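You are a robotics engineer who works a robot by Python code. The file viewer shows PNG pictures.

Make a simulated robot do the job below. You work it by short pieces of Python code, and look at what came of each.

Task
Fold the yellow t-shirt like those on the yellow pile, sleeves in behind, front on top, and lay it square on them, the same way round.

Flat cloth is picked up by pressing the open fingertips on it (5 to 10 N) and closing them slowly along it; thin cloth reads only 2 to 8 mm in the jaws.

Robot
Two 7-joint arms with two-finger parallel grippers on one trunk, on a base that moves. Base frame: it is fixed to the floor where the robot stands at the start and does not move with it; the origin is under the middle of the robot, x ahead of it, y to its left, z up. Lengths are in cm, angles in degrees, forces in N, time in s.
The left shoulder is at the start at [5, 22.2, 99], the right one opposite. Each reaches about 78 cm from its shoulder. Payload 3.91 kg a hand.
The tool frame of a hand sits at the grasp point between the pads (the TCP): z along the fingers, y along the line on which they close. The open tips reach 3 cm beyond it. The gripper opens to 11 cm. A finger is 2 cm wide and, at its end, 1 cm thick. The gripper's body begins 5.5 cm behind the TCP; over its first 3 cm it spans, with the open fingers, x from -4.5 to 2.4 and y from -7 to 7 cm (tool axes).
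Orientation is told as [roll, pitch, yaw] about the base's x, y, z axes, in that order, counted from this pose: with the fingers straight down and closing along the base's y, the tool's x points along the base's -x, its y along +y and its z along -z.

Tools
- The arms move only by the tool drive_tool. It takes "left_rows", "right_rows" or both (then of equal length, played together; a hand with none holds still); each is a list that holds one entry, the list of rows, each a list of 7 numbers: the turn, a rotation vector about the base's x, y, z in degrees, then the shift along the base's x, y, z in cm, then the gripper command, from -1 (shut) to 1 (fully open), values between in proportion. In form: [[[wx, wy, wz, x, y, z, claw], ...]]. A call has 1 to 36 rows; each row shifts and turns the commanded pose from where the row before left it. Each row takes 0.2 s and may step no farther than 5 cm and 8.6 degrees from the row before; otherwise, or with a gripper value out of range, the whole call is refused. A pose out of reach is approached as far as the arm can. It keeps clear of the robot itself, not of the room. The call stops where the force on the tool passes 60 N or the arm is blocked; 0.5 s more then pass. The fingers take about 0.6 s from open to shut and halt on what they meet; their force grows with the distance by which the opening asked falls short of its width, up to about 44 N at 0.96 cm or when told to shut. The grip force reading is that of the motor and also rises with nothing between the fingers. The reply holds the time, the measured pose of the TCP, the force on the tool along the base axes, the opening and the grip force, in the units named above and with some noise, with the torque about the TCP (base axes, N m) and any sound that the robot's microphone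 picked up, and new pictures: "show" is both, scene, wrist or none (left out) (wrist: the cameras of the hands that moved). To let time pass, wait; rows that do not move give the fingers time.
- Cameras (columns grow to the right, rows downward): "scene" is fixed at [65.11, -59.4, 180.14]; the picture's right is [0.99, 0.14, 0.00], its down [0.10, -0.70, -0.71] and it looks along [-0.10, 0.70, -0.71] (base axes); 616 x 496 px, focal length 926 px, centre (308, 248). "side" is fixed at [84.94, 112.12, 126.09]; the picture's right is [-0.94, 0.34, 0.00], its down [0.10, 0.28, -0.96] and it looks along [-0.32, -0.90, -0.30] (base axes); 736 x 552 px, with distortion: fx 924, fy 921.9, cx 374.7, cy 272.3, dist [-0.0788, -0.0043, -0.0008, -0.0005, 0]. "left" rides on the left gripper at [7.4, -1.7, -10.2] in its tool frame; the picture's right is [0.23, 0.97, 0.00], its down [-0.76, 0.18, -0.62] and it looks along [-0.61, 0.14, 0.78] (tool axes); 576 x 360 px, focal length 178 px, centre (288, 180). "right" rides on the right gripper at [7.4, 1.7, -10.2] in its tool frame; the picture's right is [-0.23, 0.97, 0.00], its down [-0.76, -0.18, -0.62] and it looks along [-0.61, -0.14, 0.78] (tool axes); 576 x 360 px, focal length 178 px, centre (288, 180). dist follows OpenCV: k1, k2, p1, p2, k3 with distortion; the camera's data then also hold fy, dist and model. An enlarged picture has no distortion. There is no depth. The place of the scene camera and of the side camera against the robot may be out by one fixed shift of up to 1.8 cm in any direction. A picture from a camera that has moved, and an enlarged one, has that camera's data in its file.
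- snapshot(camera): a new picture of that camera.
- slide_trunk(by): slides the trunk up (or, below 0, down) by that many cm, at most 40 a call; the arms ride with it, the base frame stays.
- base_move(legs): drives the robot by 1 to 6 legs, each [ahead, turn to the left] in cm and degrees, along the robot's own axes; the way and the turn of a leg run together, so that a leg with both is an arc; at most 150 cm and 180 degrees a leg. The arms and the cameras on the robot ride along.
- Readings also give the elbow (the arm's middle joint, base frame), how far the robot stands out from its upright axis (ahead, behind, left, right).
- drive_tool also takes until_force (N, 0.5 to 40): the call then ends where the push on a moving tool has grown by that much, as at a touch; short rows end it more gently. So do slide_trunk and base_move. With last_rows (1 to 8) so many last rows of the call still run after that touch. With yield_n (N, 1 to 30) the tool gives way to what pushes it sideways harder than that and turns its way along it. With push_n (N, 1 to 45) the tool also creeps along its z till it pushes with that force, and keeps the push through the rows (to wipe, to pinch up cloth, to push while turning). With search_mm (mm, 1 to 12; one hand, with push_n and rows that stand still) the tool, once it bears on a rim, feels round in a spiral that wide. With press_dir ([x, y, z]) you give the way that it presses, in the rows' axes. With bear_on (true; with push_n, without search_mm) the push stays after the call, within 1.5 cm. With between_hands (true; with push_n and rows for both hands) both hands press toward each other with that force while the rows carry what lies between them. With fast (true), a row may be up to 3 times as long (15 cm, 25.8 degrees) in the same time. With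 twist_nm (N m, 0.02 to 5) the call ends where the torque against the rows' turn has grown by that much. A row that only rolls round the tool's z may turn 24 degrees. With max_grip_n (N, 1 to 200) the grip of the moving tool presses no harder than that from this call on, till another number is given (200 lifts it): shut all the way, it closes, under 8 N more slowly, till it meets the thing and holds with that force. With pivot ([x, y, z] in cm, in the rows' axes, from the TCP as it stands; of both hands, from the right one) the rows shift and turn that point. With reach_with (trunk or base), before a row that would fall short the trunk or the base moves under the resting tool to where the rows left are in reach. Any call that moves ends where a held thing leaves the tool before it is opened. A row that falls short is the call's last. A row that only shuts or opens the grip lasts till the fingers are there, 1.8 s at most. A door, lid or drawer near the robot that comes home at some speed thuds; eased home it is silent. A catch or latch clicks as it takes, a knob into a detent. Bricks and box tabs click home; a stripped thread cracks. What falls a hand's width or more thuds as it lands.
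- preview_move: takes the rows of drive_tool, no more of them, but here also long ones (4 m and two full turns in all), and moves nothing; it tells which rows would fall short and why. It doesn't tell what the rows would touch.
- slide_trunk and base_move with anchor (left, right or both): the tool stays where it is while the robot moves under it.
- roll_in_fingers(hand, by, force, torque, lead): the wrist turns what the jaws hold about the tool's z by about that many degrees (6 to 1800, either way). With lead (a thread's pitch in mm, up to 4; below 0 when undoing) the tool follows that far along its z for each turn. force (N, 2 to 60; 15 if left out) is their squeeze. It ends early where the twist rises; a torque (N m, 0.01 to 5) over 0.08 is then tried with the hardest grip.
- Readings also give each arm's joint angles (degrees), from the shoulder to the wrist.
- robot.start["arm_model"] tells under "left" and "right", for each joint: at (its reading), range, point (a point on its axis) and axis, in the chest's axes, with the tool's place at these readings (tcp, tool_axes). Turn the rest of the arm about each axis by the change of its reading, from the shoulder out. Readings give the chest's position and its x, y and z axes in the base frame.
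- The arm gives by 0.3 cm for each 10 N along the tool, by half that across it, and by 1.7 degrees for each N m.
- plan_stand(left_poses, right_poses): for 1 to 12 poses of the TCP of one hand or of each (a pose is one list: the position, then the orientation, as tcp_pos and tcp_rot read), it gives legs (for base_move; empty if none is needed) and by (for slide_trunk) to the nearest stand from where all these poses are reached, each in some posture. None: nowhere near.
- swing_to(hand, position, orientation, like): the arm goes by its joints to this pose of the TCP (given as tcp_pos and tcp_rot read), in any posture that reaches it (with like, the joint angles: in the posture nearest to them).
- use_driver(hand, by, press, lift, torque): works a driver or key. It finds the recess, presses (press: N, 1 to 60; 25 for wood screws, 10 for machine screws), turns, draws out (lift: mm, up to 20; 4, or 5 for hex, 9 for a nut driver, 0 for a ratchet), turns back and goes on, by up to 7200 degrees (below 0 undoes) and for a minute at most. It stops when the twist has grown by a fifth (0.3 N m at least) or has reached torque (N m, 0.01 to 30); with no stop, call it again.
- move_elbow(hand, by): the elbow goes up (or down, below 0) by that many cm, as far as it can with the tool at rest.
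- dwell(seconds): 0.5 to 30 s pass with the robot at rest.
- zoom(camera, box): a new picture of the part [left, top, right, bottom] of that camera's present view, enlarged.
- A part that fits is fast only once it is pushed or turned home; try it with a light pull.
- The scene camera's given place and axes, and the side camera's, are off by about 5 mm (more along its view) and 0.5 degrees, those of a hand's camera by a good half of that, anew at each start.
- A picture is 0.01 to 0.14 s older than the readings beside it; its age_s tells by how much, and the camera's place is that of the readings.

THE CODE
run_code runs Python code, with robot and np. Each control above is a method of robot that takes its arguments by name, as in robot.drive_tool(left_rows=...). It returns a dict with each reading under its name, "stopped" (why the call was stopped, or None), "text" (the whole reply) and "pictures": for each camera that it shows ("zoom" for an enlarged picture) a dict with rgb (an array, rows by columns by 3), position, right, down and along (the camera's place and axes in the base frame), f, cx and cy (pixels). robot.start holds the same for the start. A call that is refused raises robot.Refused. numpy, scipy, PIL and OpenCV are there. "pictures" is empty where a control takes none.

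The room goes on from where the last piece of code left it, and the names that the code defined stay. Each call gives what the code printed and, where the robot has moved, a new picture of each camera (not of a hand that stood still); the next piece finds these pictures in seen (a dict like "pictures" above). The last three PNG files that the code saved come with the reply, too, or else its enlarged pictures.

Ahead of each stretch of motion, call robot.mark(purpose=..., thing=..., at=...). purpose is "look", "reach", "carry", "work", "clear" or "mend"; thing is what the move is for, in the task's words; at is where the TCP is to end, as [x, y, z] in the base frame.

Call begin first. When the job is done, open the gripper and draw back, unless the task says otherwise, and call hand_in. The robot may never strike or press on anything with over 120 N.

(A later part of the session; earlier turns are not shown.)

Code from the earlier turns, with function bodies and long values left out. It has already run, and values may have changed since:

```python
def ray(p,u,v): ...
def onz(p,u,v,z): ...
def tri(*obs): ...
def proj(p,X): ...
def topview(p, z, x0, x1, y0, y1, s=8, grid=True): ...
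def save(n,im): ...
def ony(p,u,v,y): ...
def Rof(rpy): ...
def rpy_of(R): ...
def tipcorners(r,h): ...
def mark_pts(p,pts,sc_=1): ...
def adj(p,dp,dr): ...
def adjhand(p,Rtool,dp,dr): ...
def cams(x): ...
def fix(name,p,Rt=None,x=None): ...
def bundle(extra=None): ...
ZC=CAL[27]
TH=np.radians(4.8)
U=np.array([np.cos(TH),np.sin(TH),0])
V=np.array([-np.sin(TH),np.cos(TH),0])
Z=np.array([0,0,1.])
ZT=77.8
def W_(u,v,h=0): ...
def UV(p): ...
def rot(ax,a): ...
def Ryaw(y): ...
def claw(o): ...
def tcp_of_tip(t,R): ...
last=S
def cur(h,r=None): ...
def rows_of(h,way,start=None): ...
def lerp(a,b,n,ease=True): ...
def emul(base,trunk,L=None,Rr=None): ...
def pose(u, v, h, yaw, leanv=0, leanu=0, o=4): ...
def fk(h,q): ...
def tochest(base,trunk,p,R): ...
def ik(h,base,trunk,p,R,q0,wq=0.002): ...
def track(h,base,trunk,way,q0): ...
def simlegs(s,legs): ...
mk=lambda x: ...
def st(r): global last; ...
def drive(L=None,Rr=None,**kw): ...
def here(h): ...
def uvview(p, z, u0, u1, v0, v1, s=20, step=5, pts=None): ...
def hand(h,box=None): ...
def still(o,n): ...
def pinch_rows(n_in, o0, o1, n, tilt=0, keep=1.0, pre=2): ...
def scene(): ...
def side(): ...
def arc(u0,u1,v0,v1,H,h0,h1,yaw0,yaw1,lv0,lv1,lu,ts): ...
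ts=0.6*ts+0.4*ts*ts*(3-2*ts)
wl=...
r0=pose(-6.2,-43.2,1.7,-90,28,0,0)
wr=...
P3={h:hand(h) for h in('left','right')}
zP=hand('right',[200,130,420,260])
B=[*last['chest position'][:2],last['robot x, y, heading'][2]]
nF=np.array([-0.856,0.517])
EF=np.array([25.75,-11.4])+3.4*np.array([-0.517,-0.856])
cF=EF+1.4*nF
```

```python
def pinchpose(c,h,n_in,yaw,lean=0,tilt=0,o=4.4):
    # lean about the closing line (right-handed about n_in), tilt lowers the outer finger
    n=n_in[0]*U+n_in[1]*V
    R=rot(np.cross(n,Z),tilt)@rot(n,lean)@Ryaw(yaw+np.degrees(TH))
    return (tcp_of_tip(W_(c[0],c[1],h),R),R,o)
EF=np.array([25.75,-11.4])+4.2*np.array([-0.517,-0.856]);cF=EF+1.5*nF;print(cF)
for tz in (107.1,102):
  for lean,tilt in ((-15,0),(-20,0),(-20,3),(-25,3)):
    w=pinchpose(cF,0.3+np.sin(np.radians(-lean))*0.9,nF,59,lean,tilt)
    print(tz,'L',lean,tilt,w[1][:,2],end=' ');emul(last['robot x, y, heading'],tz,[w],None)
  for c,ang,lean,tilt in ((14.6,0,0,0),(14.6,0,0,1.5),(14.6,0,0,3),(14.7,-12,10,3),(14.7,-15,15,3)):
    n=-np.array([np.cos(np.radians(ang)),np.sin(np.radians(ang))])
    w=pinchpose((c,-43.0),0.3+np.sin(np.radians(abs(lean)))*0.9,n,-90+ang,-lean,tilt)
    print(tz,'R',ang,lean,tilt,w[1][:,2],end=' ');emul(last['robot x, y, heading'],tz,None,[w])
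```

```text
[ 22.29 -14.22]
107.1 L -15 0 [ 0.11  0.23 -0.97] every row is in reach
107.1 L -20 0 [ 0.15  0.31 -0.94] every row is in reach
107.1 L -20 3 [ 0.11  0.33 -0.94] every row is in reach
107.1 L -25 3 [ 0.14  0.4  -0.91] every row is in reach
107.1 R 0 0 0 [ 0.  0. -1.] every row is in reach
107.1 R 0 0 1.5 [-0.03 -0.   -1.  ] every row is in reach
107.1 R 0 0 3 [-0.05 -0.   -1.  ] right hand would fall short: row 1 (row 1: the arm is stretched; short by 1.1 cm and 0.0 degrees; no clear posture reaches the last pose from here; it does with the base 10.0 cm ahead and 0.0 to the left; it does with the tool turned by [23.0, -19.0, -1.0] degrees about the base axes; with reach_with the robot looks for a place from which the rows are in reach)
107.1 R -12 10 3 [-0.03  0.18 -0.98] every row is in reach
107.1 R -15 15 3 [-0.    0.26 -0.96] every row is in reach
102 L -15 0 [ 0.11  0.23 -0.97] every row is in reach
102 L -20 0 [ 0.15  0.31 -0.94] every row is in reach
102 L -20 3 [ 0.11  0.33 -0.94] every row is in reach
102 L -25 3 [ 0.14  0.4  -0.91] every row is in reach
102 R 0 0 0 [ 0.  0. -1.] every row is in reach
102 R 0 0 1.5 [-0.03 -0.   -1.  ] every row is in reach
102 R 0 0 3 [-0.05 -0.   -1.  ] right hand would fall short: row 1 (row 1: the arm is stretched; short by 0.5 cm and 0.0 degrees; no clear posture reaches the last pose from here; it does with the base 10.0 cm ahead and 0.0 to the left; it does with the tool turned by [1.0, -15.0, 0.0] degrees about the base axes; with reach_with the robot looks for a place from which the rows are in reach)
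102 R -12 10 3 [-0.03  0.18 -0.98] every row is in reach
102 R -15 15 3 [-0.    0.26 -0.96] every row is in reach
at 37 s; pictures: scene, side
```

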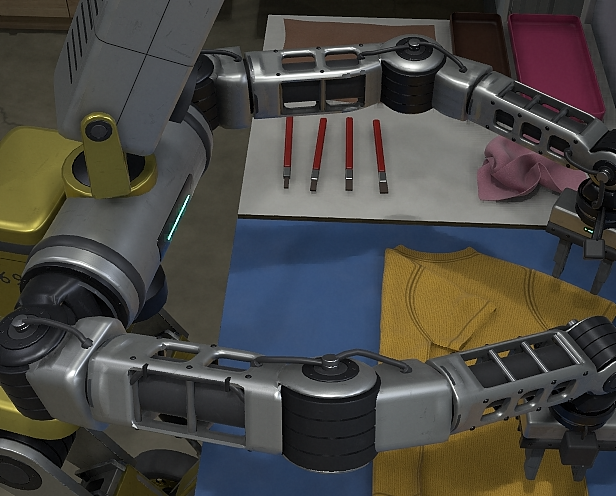

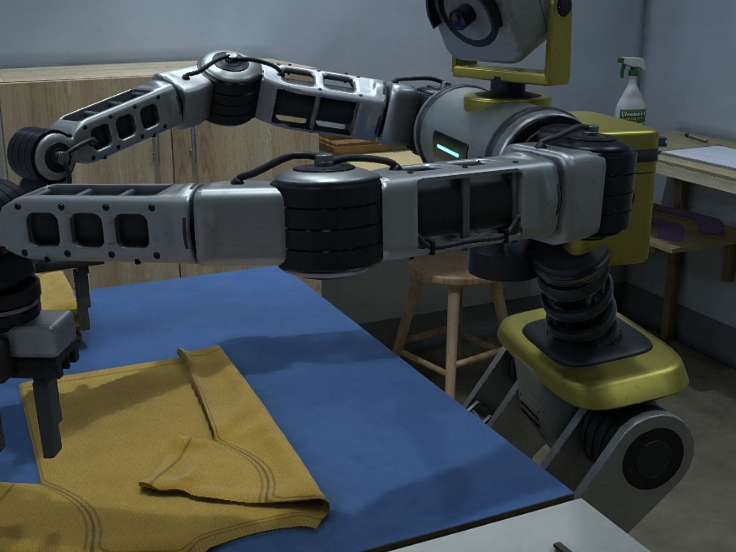

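```python
EF=np.array([25.75,-11.4])+3.5*np.array([-0.517,-0.856]);cF=EF+1.45*nF
ang=-10;nR=-np.array([np.cos(np.radians(ang)),np.sin(np.radians(ang))]);cR=np.array([14.8,-42.7])
def GL(h): return pinchpose(cF,h+0.28,nF,59,-20,3,4.4)
def GR(h): return pinchpose(cR,h+0.15,nR,-90+ang,-10,2.5,4.3)
wl=lerp(here('left'),GL(2.2),6)+[GL(1.4),GL(0.9)];wr=lerp(here('right'),GR(2.2),6)+[GR(1.4),GR(0.9)]
t=robot.preview_move(left_rows=[rows_of('left',wl+[GL(0)])],right_rows=[rows_of('right',wr+[GR(0)])])['text'];print(t)
if t.startswith('every'):
    drive(wl,wr)
    st(robot.drive_tool(left_rows=still(4.4,6),right_rows=still(4.3,6),push_n=7))
    save('b.png',np.hstack([hand('left',[210,80,370,200])['rgb'],hand('right',[210,80,370,200])['rgb']]))
```

```text
every row is in reach
t 39.2 stopped None base [30.03, 14.7, -4.6] chest [30.16, 14.55, 107.09]
left [95.81 29.67 81.78] [3.2, -19.8, 62.5] tip uv [ 22.67 -13.6 ] z 78.96 F [-1.7, -0.4, 0.2] open 4.43 0.0 q [83.9, -2.6, -103.9, 11.0, -98.1, 82.0, -95.8] el [66.1, 30.5, 103.5]
right [90.77  0.45 81.83] [-2.5, 9.9, -95.7] tip uv [ 14.77 -42.71] z 78.88 F [0.6, -0.3, 0.2] open 4.3 0.0 q [86.2, -3.2, -112.3, 14.6, -59.0, 80.4, -74.1] el [63.0, -7.0, 104.4]
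["left joints allow a turn about the tool's z of: [80.0, -270.0]", "right joints allow a turn about the tool's z of: [250.0, -90.0]", 'stops so far: 1']
t 40.2 stopped None base [30.03, 14.7, -4.6] chest [30.11, 14.52, 107.1]
left [95.77 29.81 81.3 ] [2.9, -19.9, 62.5] tip uv [ 22.66 -13.46] z 78.48 F [-4.0, -1.1, 4.2] open 4.41 0.1 q [83.7, -1.2, -104.0, 13.5, -98.2, 81.4, -94.5] el [66.2, 31.2, 103.4]
right [90.72  0.55 81.13] [-2.5, 9.9, -95.7] tip uv [ 14.73 -42.61] z 78.18 F [0.9, 0.3, 1.4] open 4.3 0.1 q [85.0, -4.5, -112.3, 12.0, -59.1, 80.4, -75.3] el [62.9, -6.3, 103.8]
['left hand out of reach, approached as far as the arm can: row 3 (row 3: the arm is stretched; short by 0.0 cm and 0.0 degrees)', "left joints allow a turn about the tool's z of: [0.0, 0.0]", "right joints allow a turn about the tool's z of: [250.0, -90.0]", 'stops so far: 1']
at 40 s; pictures: scene, right, left, side, b.png
```

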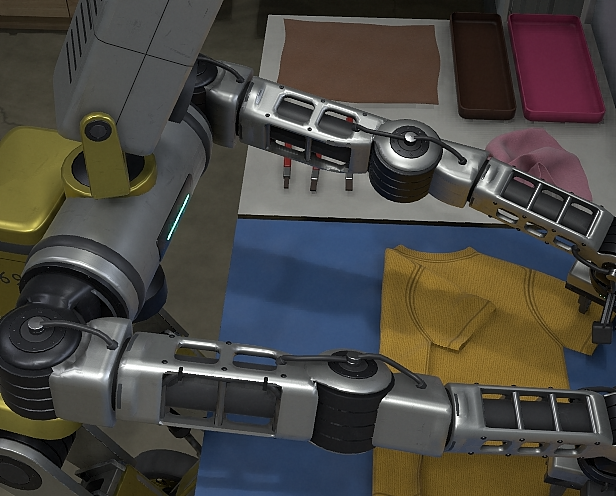

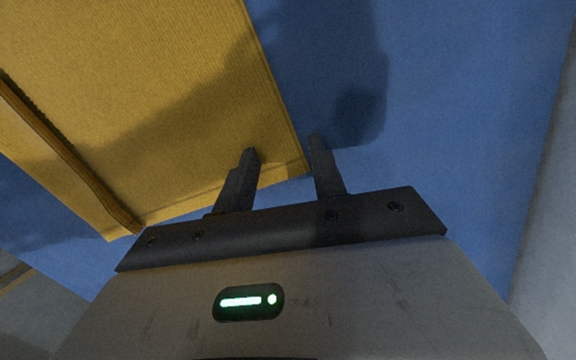

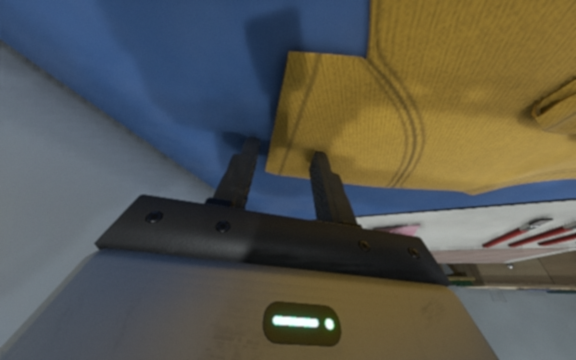

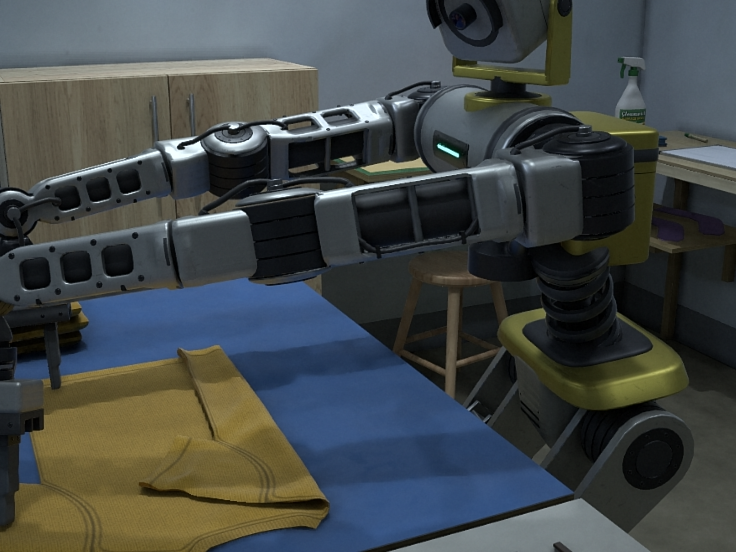

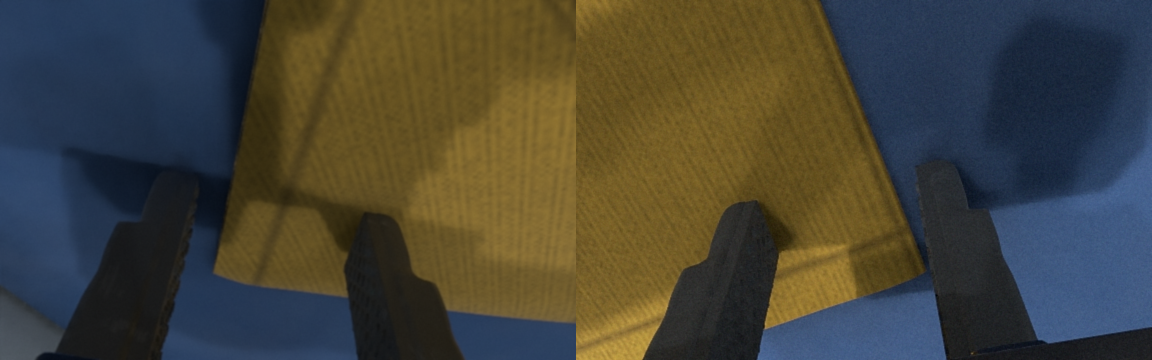

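```python
nFw=nF[0]*U+nF[1]*V;nRw=nR[0]*U+nR[1]*V
robot.mark(purpose='work',thing='pinch the far sleeve and far hem corner',at=[93.8,30.8,81.2])
def pre_rows(n,o,dz): return [[0,0,0,*map(float,n*0.25-Z*dz),claw(o)]]+[[0,0,0,0,0,0,claw(o)]]*2
rl=pre_rows(nFw,4.4,0.08)+pinch_rows(nFw,4.4,1.3,9,0,keep=0.95,pre=0)
rr=pre_rows(nRw,4.3,0.08)+pinch_rows(nRw,4.3,1.3,9,0,keep=0.95,pre=0)
st(robot.drive_tool(left_rows=[rl],right_rows=[rr],push_n=7))
save('b.png',np.hstack([hand('left',[210,80,370,200])['rgb'],hand('right',[210,80,370,200])['rgb']]))
```

```text
t 41.9 stopped None base [30.03, 14.7, -4.6] chest [30.07, 14.52, 107.09]
left [95.51 29.97 81.28] [2.6, -19.9, 62.8] tip uv [ 22.42 -13.28] z 78.46 F [0.0, -3.8, 5.2] open 4.03 0.4 q [84.6, 2.5, -104.3, 21.1, -98.6, 81.6, -90.4] el [66.5, 33.2, 103.8]
right [90.68  0.58 81.12] [-2.5, 9.8, -95.7] tip uv [ 14.69 -42.58] z 78.17 F [-0.2, 0.0, 6.4] open 4.01 0.0 q [84.1, -6.6, -112.1, 7.4, -59.2, 81.7, -77.2] el [62.7, -5.2, 103.3]
['right hand out of reach, approached as far as the arm can: row 4 (row 4: joint 4 at its end (1 is at the shoulder); short by 0.1 cm and 0.0 degrees)', "left joints allow a turn about the tool's z of: [80.0, -260.0]", "right joints allow a turn about the tool's z of: [250.0, -80.0]", 'stops so far: 1']
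at 42 s; pictures: scene, right, left, side, b.png
```

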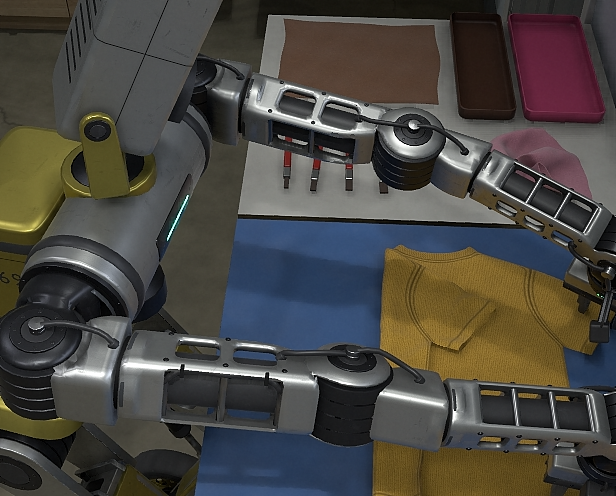

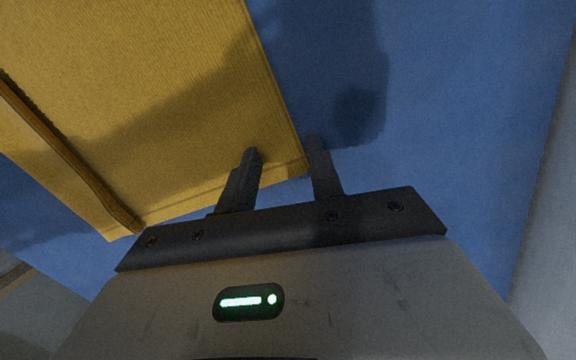

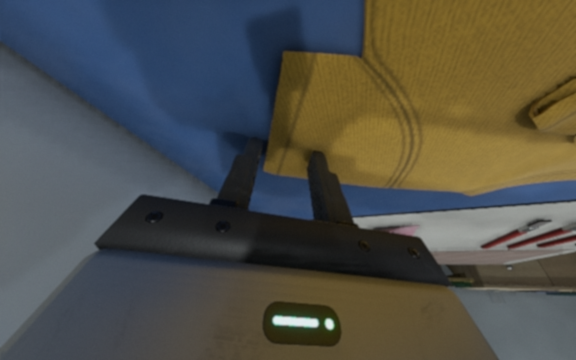

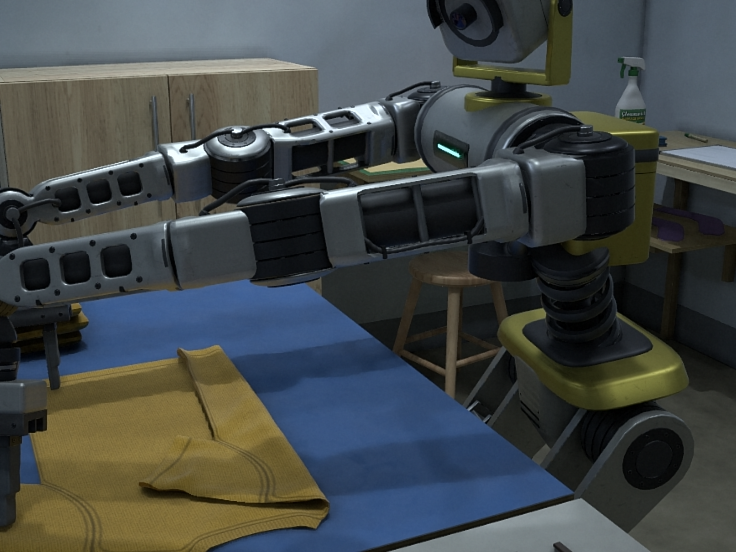

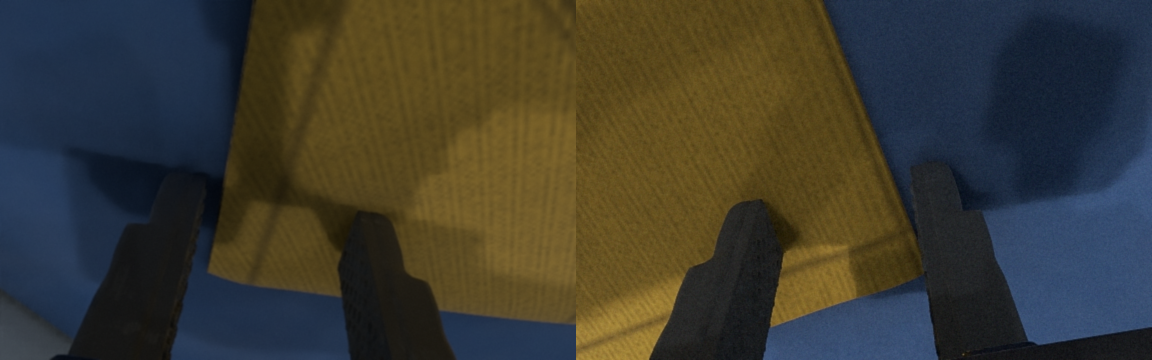

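```python
rl=pinch_rows(nFw,4.0,1.6,7,0,keep=1.0,pre=0);rr=pinch_rows(nRw,4.0,1.6,7,0,keep=1.1,pre=0)
st(robot.drive_tool(left_rows=[rl],right_rows=[rr]))
save('b.png',np.hstack([hand('left',[210,80,370,200])['rgb'],hand('right',[210,80,370,200])['rgb']]))
```

```text
t 43.8 stopped None base [30.04, 14.7, -4.6] chest [30.07, 14.54, 107.17]
left [94.38 30.63 81.3 ] [2.8, -20.1, 62.8] tip uv [ 21.35 -12.52] z 78.49 F [1.6, -2.5, 7.3] open 1.6 0.1 q [86.1, 9.0, -104.9, 34.2, -99.3, 82.4, -83.9] el [66.7, 36.5, 104.6]
right [89.15  0.79 81.14] [-2.1, 10.1, -95.8] tip uv [ 13.21 -42.23] z 78.19 F [2.4, -0.3, 8.3] open 1.6 0.1 q [88.9, 5.7, -112.1, 34.9, -61.8, 74.0, -64.4] el [62.9, -11.6, 105.8]
["left joints allow a turn about the tool's z of: [80.0, -250.0]", "right joints allow a turn about the tool's z of: [240.0, -100.0]", 'stops so far: 1']
at 44 s; pictures: scene, right, left, side, b.png
```

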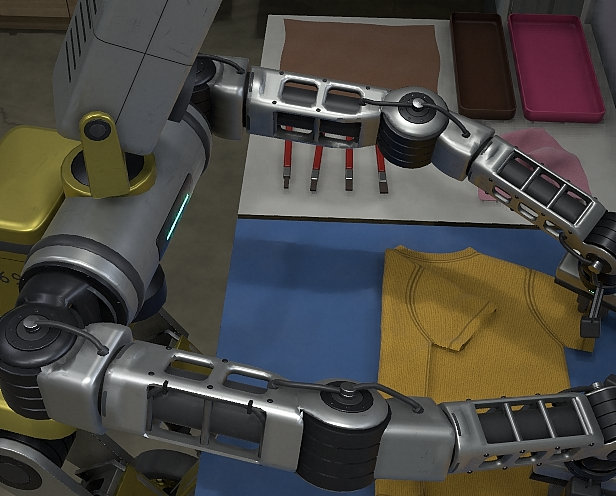

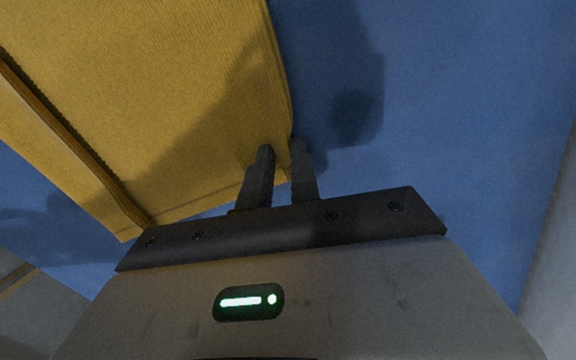

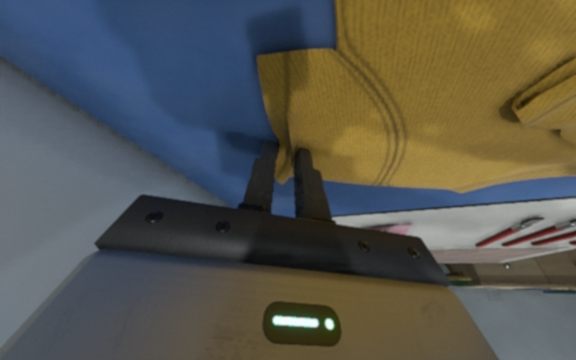

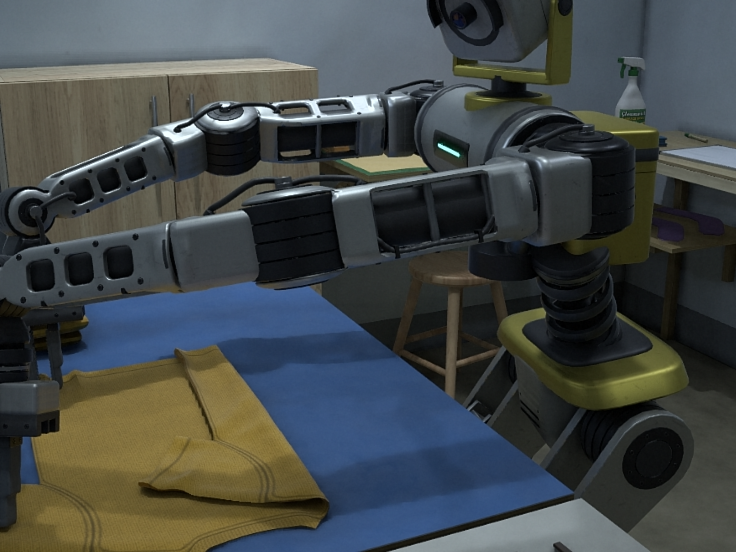

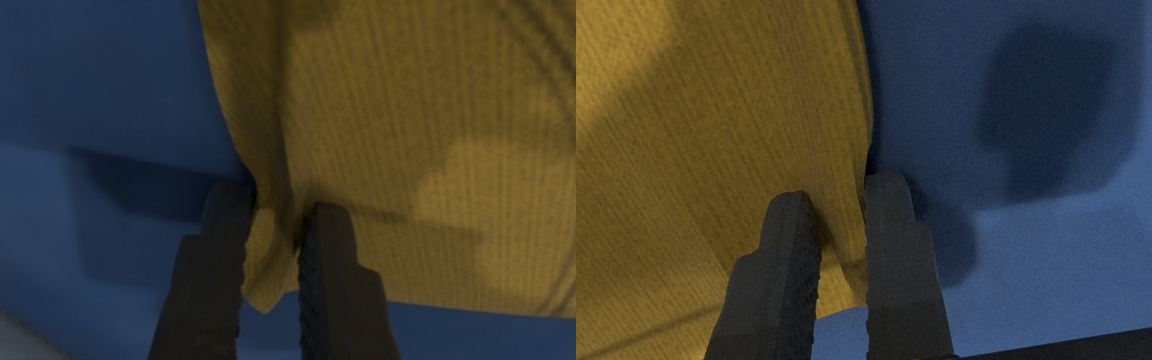

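```python
zb=hand('right',[240,110,340,200])['rgb']
rl=pinch_rows(nFw,1.6,0,3,0,keep=0.6,pre=0)+[[0,0,0,0,0,0,-1]]*2;rr=pinch_rows(nRw,1.6,0,3,0,keep=0.3,pre=0)+[[0,0,0,0,0,0,-1]]*2
st(robot.drive_tool(left_rows=[rl],right_rows=[rr]))
save('a.png',np.hstack([zb,hand('right',[240,110,340,200])['rgb']]))
save('b.png',np.hstack([hand('left',[210,80,370,200])['rgb'],hand('right',[150,60,370,230])['rgb']]))
save('c.png',robot.zoom(camera='side',box=[20,330,140,420])['pictures']['zoom']['rgb'])
```

```text
t 45.3 stopped None base [30.03, 14.7, -4.6] chest [30.06, 14.53, 107.17]
left [93.96 30.88 81.33] [2.7, -20.0, 62.9] tip uv [ 20.95 -12.24] z 78.51 F [0.5, -2.6, 4.9] open 0.36 43.1 q [86.5, 11.0, -105.0, 38.0, -99.5, 82.6, -82.1] el [66.7, 37.6, 104.9]
right [88.88  0.85 81.16] [-2.5, 10.1, -95.4] tip uv [ 12.92 -42.14] z 78.21 F [0.7, -2.0, 8.3] open 0.31 44.0 q [89.1, 6.1, -112.1, 35.9, -61.8, 74.1, -64.3] el [62.8, -11.8, 105.9]
["left joints allow a turn about the tool's z of: [90.0, -250.0]", "right joints allow a turn about the tool's z of: [240.0, -110.0]", 'stops so far: 1']
at 45 s; pictures: scene, right, left, side, a.png, b.png, c.png
```

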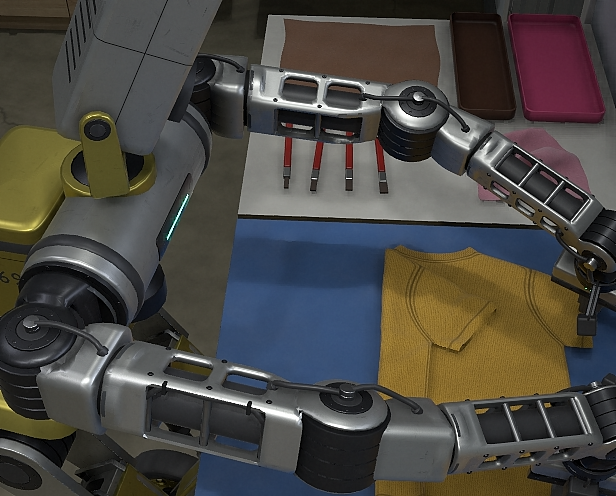

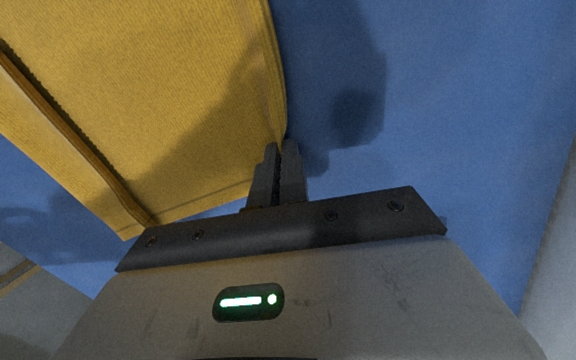

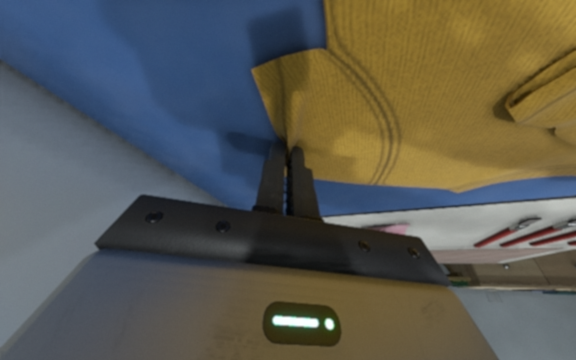

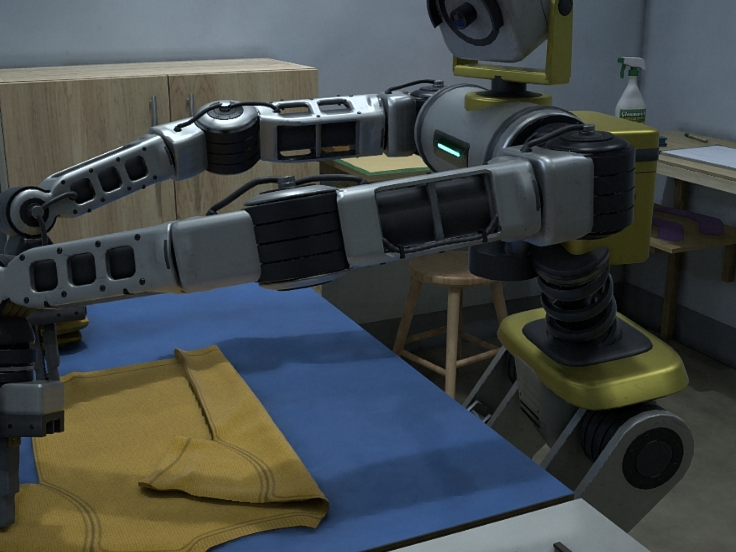

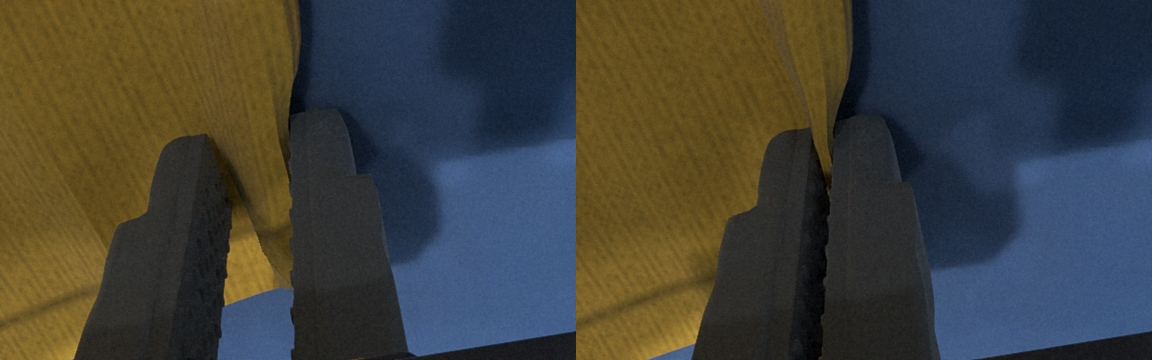

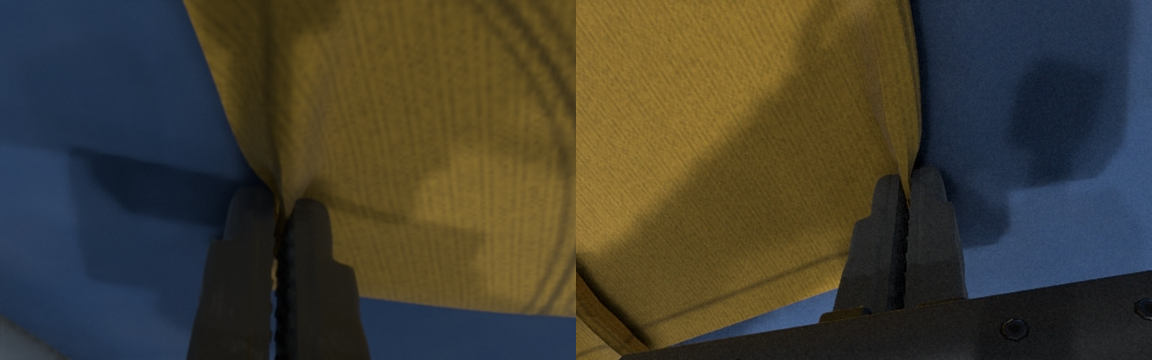

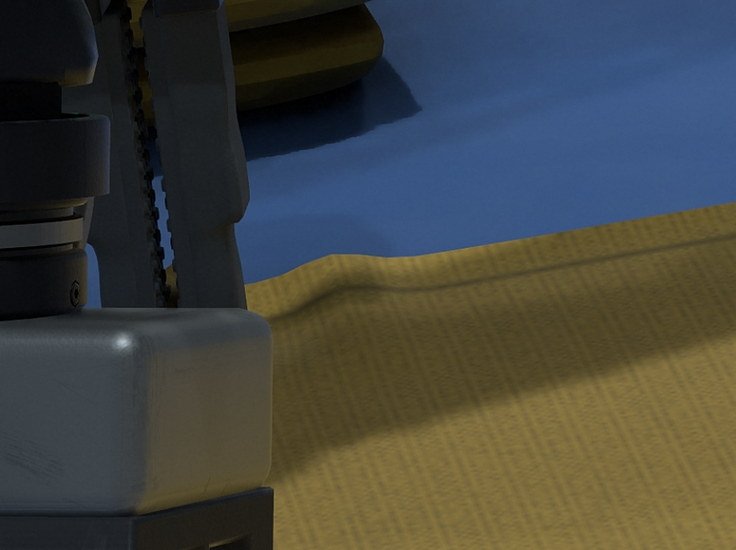

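```python
def arc2(h,u1,v1,H,h1,dyaw,lv,lu,ts):
    p0,R0_=cur(h);tip=p0+3*R0_[:,2];u0,v0=UV(tip);h0=tip[2]-ZT;out=[]
    for t in ts:
        a=np.pi*t;s=(1-np.cos(a))/2
        R=rot(U,lu*np.sin(a))@rot(V,lv*t)@rot(Z,dyaw*s)@R0_
        out.append((tcp_of_tip(W_(u0+(u1-u0)*s,v0+(v1-v0)*s,h0+(h1-h0)*t+(H-(h0+h1)/2)*np.sin(a)),R),R,0))
    return out
AL=arc2('left',-0.3,-12.4,9.9,2.3,58,-32,3,ts);AR=arc2('right',5.0,-42.5,4.2,1.9,16,-34,0,ts)
t=robot.preview_move(left_rows=[rows_of('left',AL)],right_rows=[rows_of('right',AR)])['text'];print(t)
if t.startswith('every'):
    robot.mark(purpose='work',thing='fold the far side and sleeve of the yellow t-shirt in',at=[float(x) for x in AL[-1][0]])
    drive(AL[:16],AR[:16])
    save('a.png',np.hstack([uvview(scene(),ZC+0.3,-20,30,-50,5,11),uvview(side(),ZC+0.3,-20,30,-50,5,11)]))
    save('b.png',robot.zoom(camera='side',box=[50,320,350,545])['pictures']['zoom']['rgb'])
```

```text
every row is in reach
t 49.0 stopped None base [30.03, 14.7, -4.6] chest [30.16, 14.55, 107.17]
left [73.7  29.03 86.13] [-22.4, -9.8, 123.1] tip uv [  0.97 -12.37] z 83.40 F [0.0, -1.5, 1.0] open 0.34 43.0 q [94.9, 36.6, -103.0, 114.1, -106.8, 97.3, 23.6] el [63.3, 50.3, 108.9]
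right [80.18 -0.19 83.14] [26.1, 6.4, -76.2] tip uv [  5.45 -42.49] z 80.46 F [-0.4, -0.4, -1.3] open 0.31 44.4 q [105.2, 33.0, -123.8, 101.8, -102.4, 41.6, -31.1] el [57.2, -24.9, 112.9]
["left joints allow a turn about the tool's z of: [200.0, -150.0]", "right joints allow a turn about the tool's z of: [210.0, -140.0]", 'stops so far: 1']
at 49 s; pictures: scene, right, left, side, a.png, b.png
```

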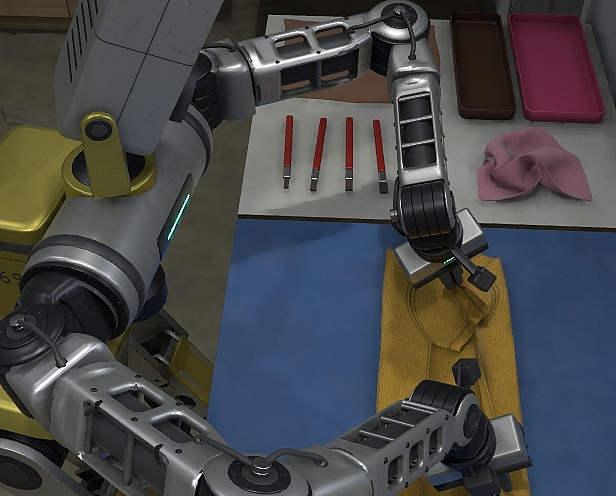

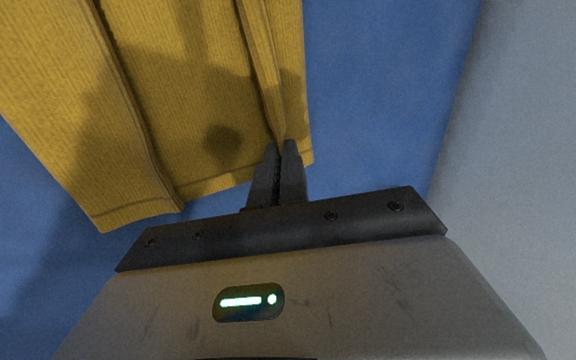

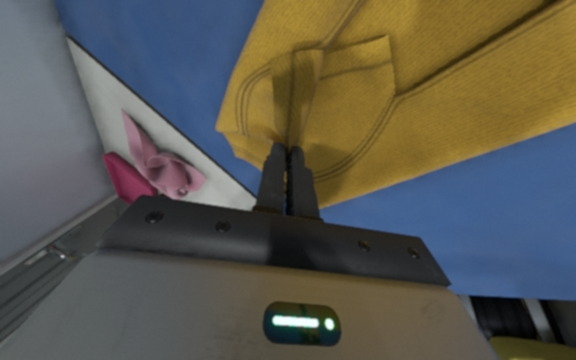

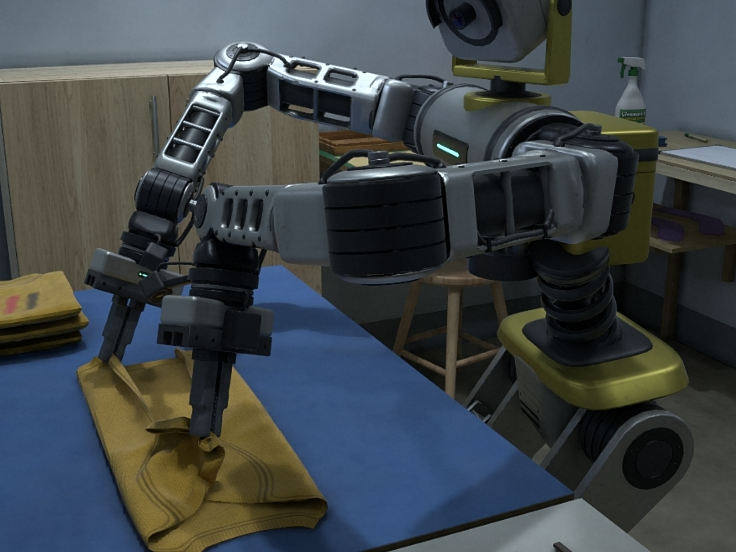

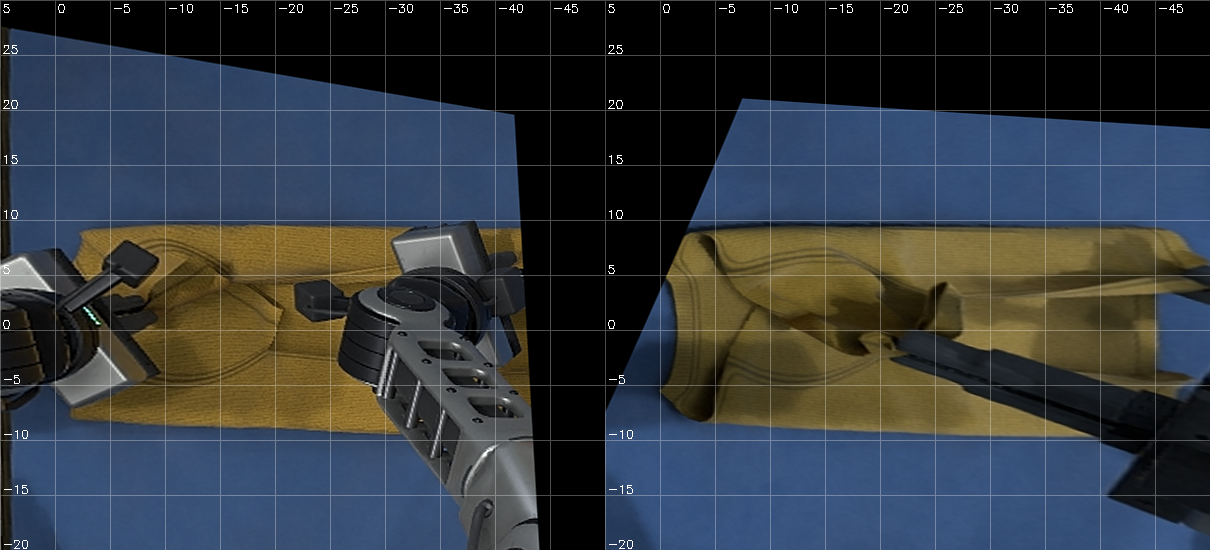

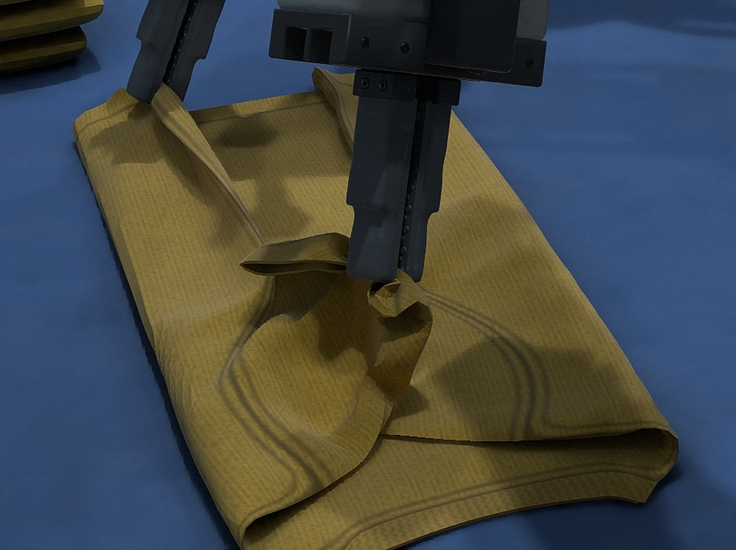

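```python
def at_tip(u,v,h,R,o): return (tcp_of_tip(W_(u,v,h),R),R,o)
RL1,RR1=AL[-1][1],AR[-1][1]
wl=[at_tip(0.1,-12.4,4.6,AL[16][1],0),at_tip(-0.6,-12.4,3.7,AL[17][1],0),at_tip(-1.1,-12.4,2.9,AL[18][1],0),at_tip(-1.4,-12.4,2.4,RL1,0)]
wr=[at_tip(5.1,-42.5,2.4,AR[16][1],0),at_tip(4.9,-42.5,2.15,AR[17][1],0),at_tip(4.75,-42.5,1.95,AR[18][1],0),at_tip(4.7,-42.5,1.8,RR1,0)]
seq=[(0.2,0.1,0,1.3),(0.7,0.3,1,2.4),(1.3,0.35,3,3),(2.1,0.35,6,3),(3.1,0.5,9,3),(4.2,1.0,12,3.2),(5.2,2.2,15,3.6),(6.0,3.8,18,4),(6.5,5.5,21,4.4)]
for du,dh,dl,o in seq:
    wl.append(at_tip(-1.4-du*0.85,-12.4+0.25*min(du,3),2.4+dh,rot(V,dl)@RL1,o));wr.append(at_tip(4.7-du,-42.5,1.8+dh,rot(V,dl)@RR1,o))
t=robot.preview_move(left_rows=[rows_of('left',wl)],right_rows=[rows_of('right',wr)])['text'];print(t)
if t.startswith('every'):
    drive(wl[:4],wr[:4])
    robot.mark(purpose='clear',thing='far side of the yellow t-shirt',at=[float(x) for x in wl[-1][0]])
    drive(wl[4:],wr[4:])
    save('a.png',np.hstack([uvview(scene(),ZC+0.5,-20,20,-50,5,11),uvview(side(),ZC+0.5,-20,20,-50,5,11)]))
    save('b.png',robot.zoom(camera='side',box=[50,320,350,545])['pictures']['zoom']['rgb'])
```

```text
every row is in reach
t 50.5 stopped None base [30.03, 14.7, -4.6] chest [30.15, 14.54, 107.17]
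left [71.06 28.86 82.97] [-25.7, -3.6, 127.2] tip uv [ -1.45 -12.44] z 80.27 F [-0.8, -1.8, 1.8] open 0.34 42.7 q [90.7, 38.1, -105.8, 122.0, -116.1, 95.2, 37.2] el [63.0, 51.0, 106.9]
right [79.22 -0.34 82.11] [31.3, 5.6, -74.9] tip uv [  4.72 -42.54] z 79.56 F [-1.1, 0.6, -1.6] open 0.31 43.6 q [103.4, 35.6, -124.6, 107.0, -117.2, 39.7, -21.0] el [56.6, -26.0, 111.9]
["left joints allow a turn about the tool's z of: [220.0, -140.0]", "right joints allow a turn about the tool's z of: [250.0, -170.0]", 'stops so far: 1']
t 52.9 stopped None base [30.03, 14.7, -4.6] chest [30.16, 14.54, 107.17]
left [66.61 29.27 88.59] [-7.6, -14.9, 123.8] tip uv [ -6.88 -11.64] z 85.72 F [-0.3, -1.8, -1.7] open 4.36 0.0 q [96.0, 40.8, -97.4, 120.2, -87.7, 101.4, 26.7] el [62.2, 52.2, 109.4]
right [73.68 -0.7  88.06] [10.8, 8.5, -77.2] tip uv [ -1.83 -42.45] z 85.15 F [-0.2, -0.8, -1.3] open 4.45 0.1 q [112.7, 37.1, -119.8, 107.8, -79.1, 56.7, -42.2] el [55.0, -26.5, 115.8]
["left joints allow a turn about the tool's z of: [190.0, -140.0]", "right joints allow a turn about the tool's z of: [220.0, -130.0]", 'stops so far: 1']
at 53 s; pictures: scene, right, left, side, a.png, b.png
```

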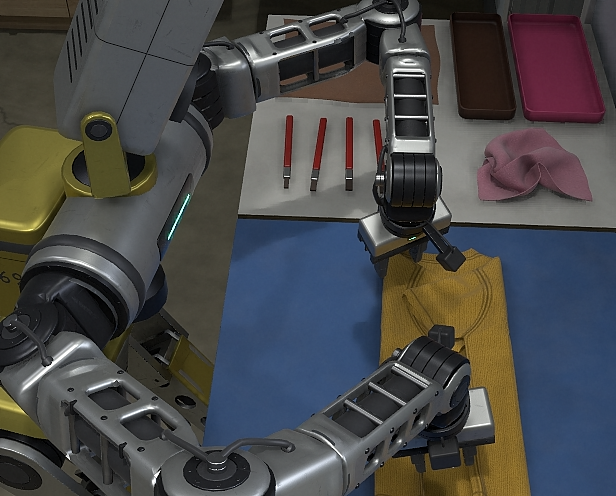

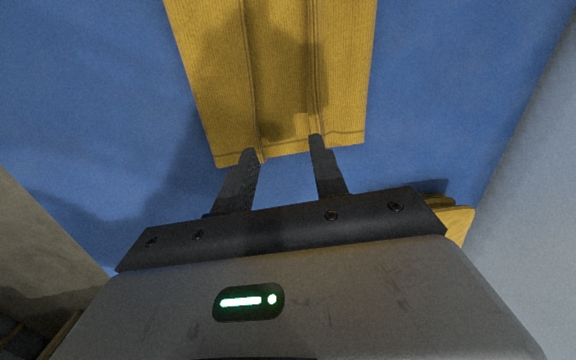

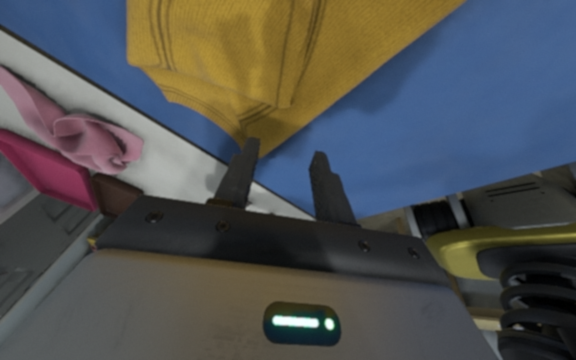

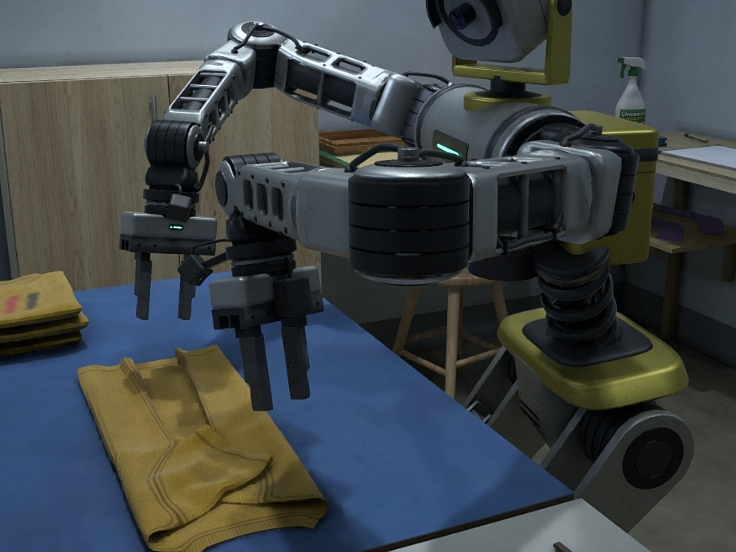

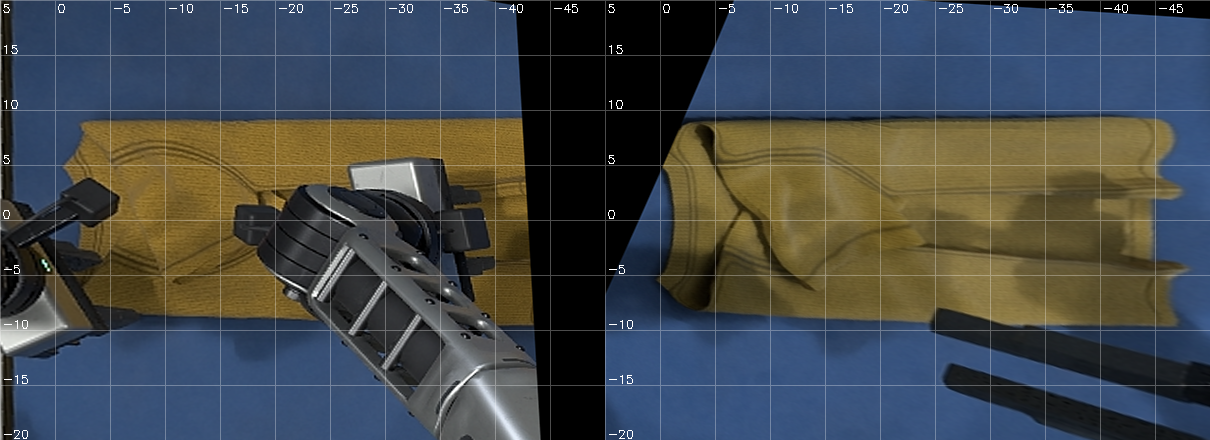

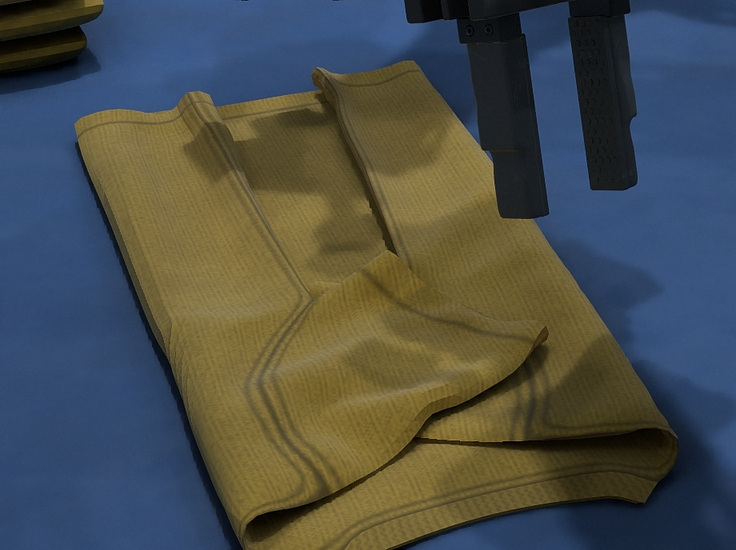

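```python
hr=hand('right',[150,0,400,190]);hl=hand('left',[110,0,400,190])
save('a.png',np.hstack([uvview(hr,ZC+0.3,-13,13,-50,-28,22),uvview(hl,ZC+0.5,-13,13,-20,3,22)]))
nH=np.array([0,1.])
def HL(h,v=-43.6,o=4.6): return pinchpose((6.9,v),h+0.2,nH,180,-12,5,o)
def HR(h,v=-43.6,o=4.6): return pinchpose((-6.3,v),h+0.42,nH,0,-27,5,o)
def via(a,m,b,n):
    # smooth path a -> b bent through m (position only)
    out=lerp(a,b,n);res=[]
    for i,(p,R,o) in enumerate(out):
        t=(i+1)/n;t=0.5*t+0.5*t*t*(3-2*t)
        res.append((p+4*t*(1-t)*np.array(m),R,o))
    return res
wl=via(here('left'),4*U+2*Z,HL(3.5),16);wr=via(here('right'),-2*U+1*Z,HR(3.5),14);wr+=[wr[-1]]*2
print(robot.preview_move(left_rows=[rows_of('left',wl+[HL(0.4)])],right_rows=[rows_of('right',wr+[HR(0.4)])])['text'])
def halfarc(G,v0,v1,H,h1,lu,ts,du=0):
    p0,R0_,_=G;tip=p0+3*R0_[:,2];u0=UV(tip)[0];h0=tip[2]-ZT;out=[]
    for t in ts:
        a=np.pi*t;s=(1-np.cos(a))/2
        R=rot(U,lu*t)@R0_
        out.append(at_tip(u0+du*s,v0+(v1-v0)*s,h0+(h1-h0)*t+(H-(h0+h1)/2)*np.sin(a),R,0))
    return out
tt=np.linspace(0,1,9)[1:]
for lu in(-15,-25):
    aL=halfarc(HL(0.4),-42,-4.6,15,2.5,lu,tt);aR=halfarc(HR(0.4),-42,-4.6,15,2.5,lu,tt)
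    print(lu,robot.preview_move(left_rows=[rows_of('left',wl+[HL(0.4)]+aL)],right_rows=[rows_of('right',wr+[HR(0.4)]+aR)])['text'])
B=[*last['chest position'][:2],last['robot x, y, heading'][2]]
track('left',B,107.2,wl[3::4]+aL,last['left_joint angles']);track('right',B,107.2,wr[3::4]+aR,last['right_joint angles'])
```

```text
every row is in reach
-15 right hand would fall short: row 23, 24, 25 (row 23: joint 2 at its end (1 is at the shoulder); short by 1.0 cm and 0.0 degrees; no clear posture reaches the last pose from here; with reach_with the robot looks for a place from which the rows are in reach)
-25 right hand would fall short: row 23, 24, 25 (row 23: joint 2 at its end (1 is at the shoulder); short by 3.3 cm and 2.0 degrees; no clear posture reaches the last pose from here; with reach_with the robot looks for a place from which the rows are in reach)
left [ 95.  29. -96. 103. -89.  99.  34.] err 0.00 elbow [ 65.  47. 110.] wrist [ 72.  19. 108.]
left [ 94.  12. -95.  80. -92.  94.  46.] err 0.00 elbow [ 67.  38. 109.] wrist [ 77.  11. 107.]
left [ 91.  -6. -96.  56. -96.  89.  59.] err 0.00 elbow [ 66.  29. 107.] wrist [ 79.   3. 105.]
left [  85.  -21.  -90.   35. -107.   86.   66.] err 0.22 elbow [ 63.  22. 105.] wrist [ 78.  -3. 103.]
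left [  86.   -9.  -88.   54. -106.   88.   72.] err 0.00 elbow [ 65.  27. 105.] wrist [ 78.   1. 105.]
left [  90.    2.  -84.   69. -104.   91.   75.] err 0.00 elbow [ 67.  33. 107.] wrist [ 78.   7. 110.]
left [  91.   16.  -80.   83. -101.   93.   76.] err 0.00 elbow [ 66.  40. 108.] wrist [ 77.  14. 113.]
left [ 90.  31. -77.  95. -98.  92.  73.] err 0.00 elbow [ 65.  48. 108.] wrist [ 76.  22. 114.]
left [ 87.  45. -75. 103. -96.  89.  67.] err 0.00 elbow [ 61.  54. 107.] wrist [ 76.  30. 113.]
left [ 82.  58. -74. 106. -94.  82.  59.] err 0.00 elbow [ 56.  59. 105.] wrist [ 75.  38. 110.]
left [ 76.  66. -75. 106. -93.  73.  51.] err 0.00 elbow [ 53.  61. 104.] wrist [ 75.  43. 106.]
left [ 69.  68. -77. 104. -93.  63.  45.] err 0.00 elbow [ 51.  62. 103.] wrist [ 74.  45. 101.]
right [ 116.   39. -122.  117.  -88.   57.  -51.] err 0.00 elbow [ 54. -27. 117.] wrist [ 67.  -4. 106.]
right [ 118.   40. -127.  127. -103.   55.  -65.] err 0.00 elbow [ 53. -28. 117.] wrist [ 63.  -3. 105.]
right [ 118.   40. -132.  132. -119.   52.  -79.] err 0.00 elbow [ 53. -28. 117.] wrist [ 60.  -4. 102.]
right [ 117.   40. -134.  132. -124.   50.  -84.] err 0.00 elbow [ 54. -28. 117.] wrist [ 60.  -4. 101.]
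right [ 119.   32. -129.  132. -117.   55.  -81.] err 0.00 elbow [ 55. -24. 119.] wrist [ 60.  -0. 104.]
right [ 124.   23. -121.  129. -104.   61.  -82.] err 0.00 elbow [ 56. -20. 122.] wrist [ 59.   5. 108.]
right [ 126.   11. -113.  121.  -93.   67.  -82.] err 0.00 elbow [ 57. -14. 124.] wrist [ 59.  12. 111.]
right [ 126.   -4. -108.  108.  -86.   72.  -82.] err 0.00 elbow [ 58.  -6. 124.] wrist [ 58.  20. 112.]
right [ 124.  -19. -106.   91.  -83.   77.  -85.] err 0.00 elbow [ 57.   2. 122.] wrist [ 57.  28. 111.]
right [  94.  -21.  -90.   86. -112.  100.  -89.] err 3.92 elbow [ 61.   2. 109.] wrist [ 57.  31. 109.]
right [  82.  -21.  -90.   85. -125.  101.  -93.] err 8.16 elbow [ 61.   2. 103.] wrist [ 57.  31. 104.]
right [  67.  -21.  -90.   84. -141.  104.  -99.] err 10.00 elbow [59.  2. 97.] wrist [57. 31. 99.]
at 53 s; pictures: scene, side, a.png
```

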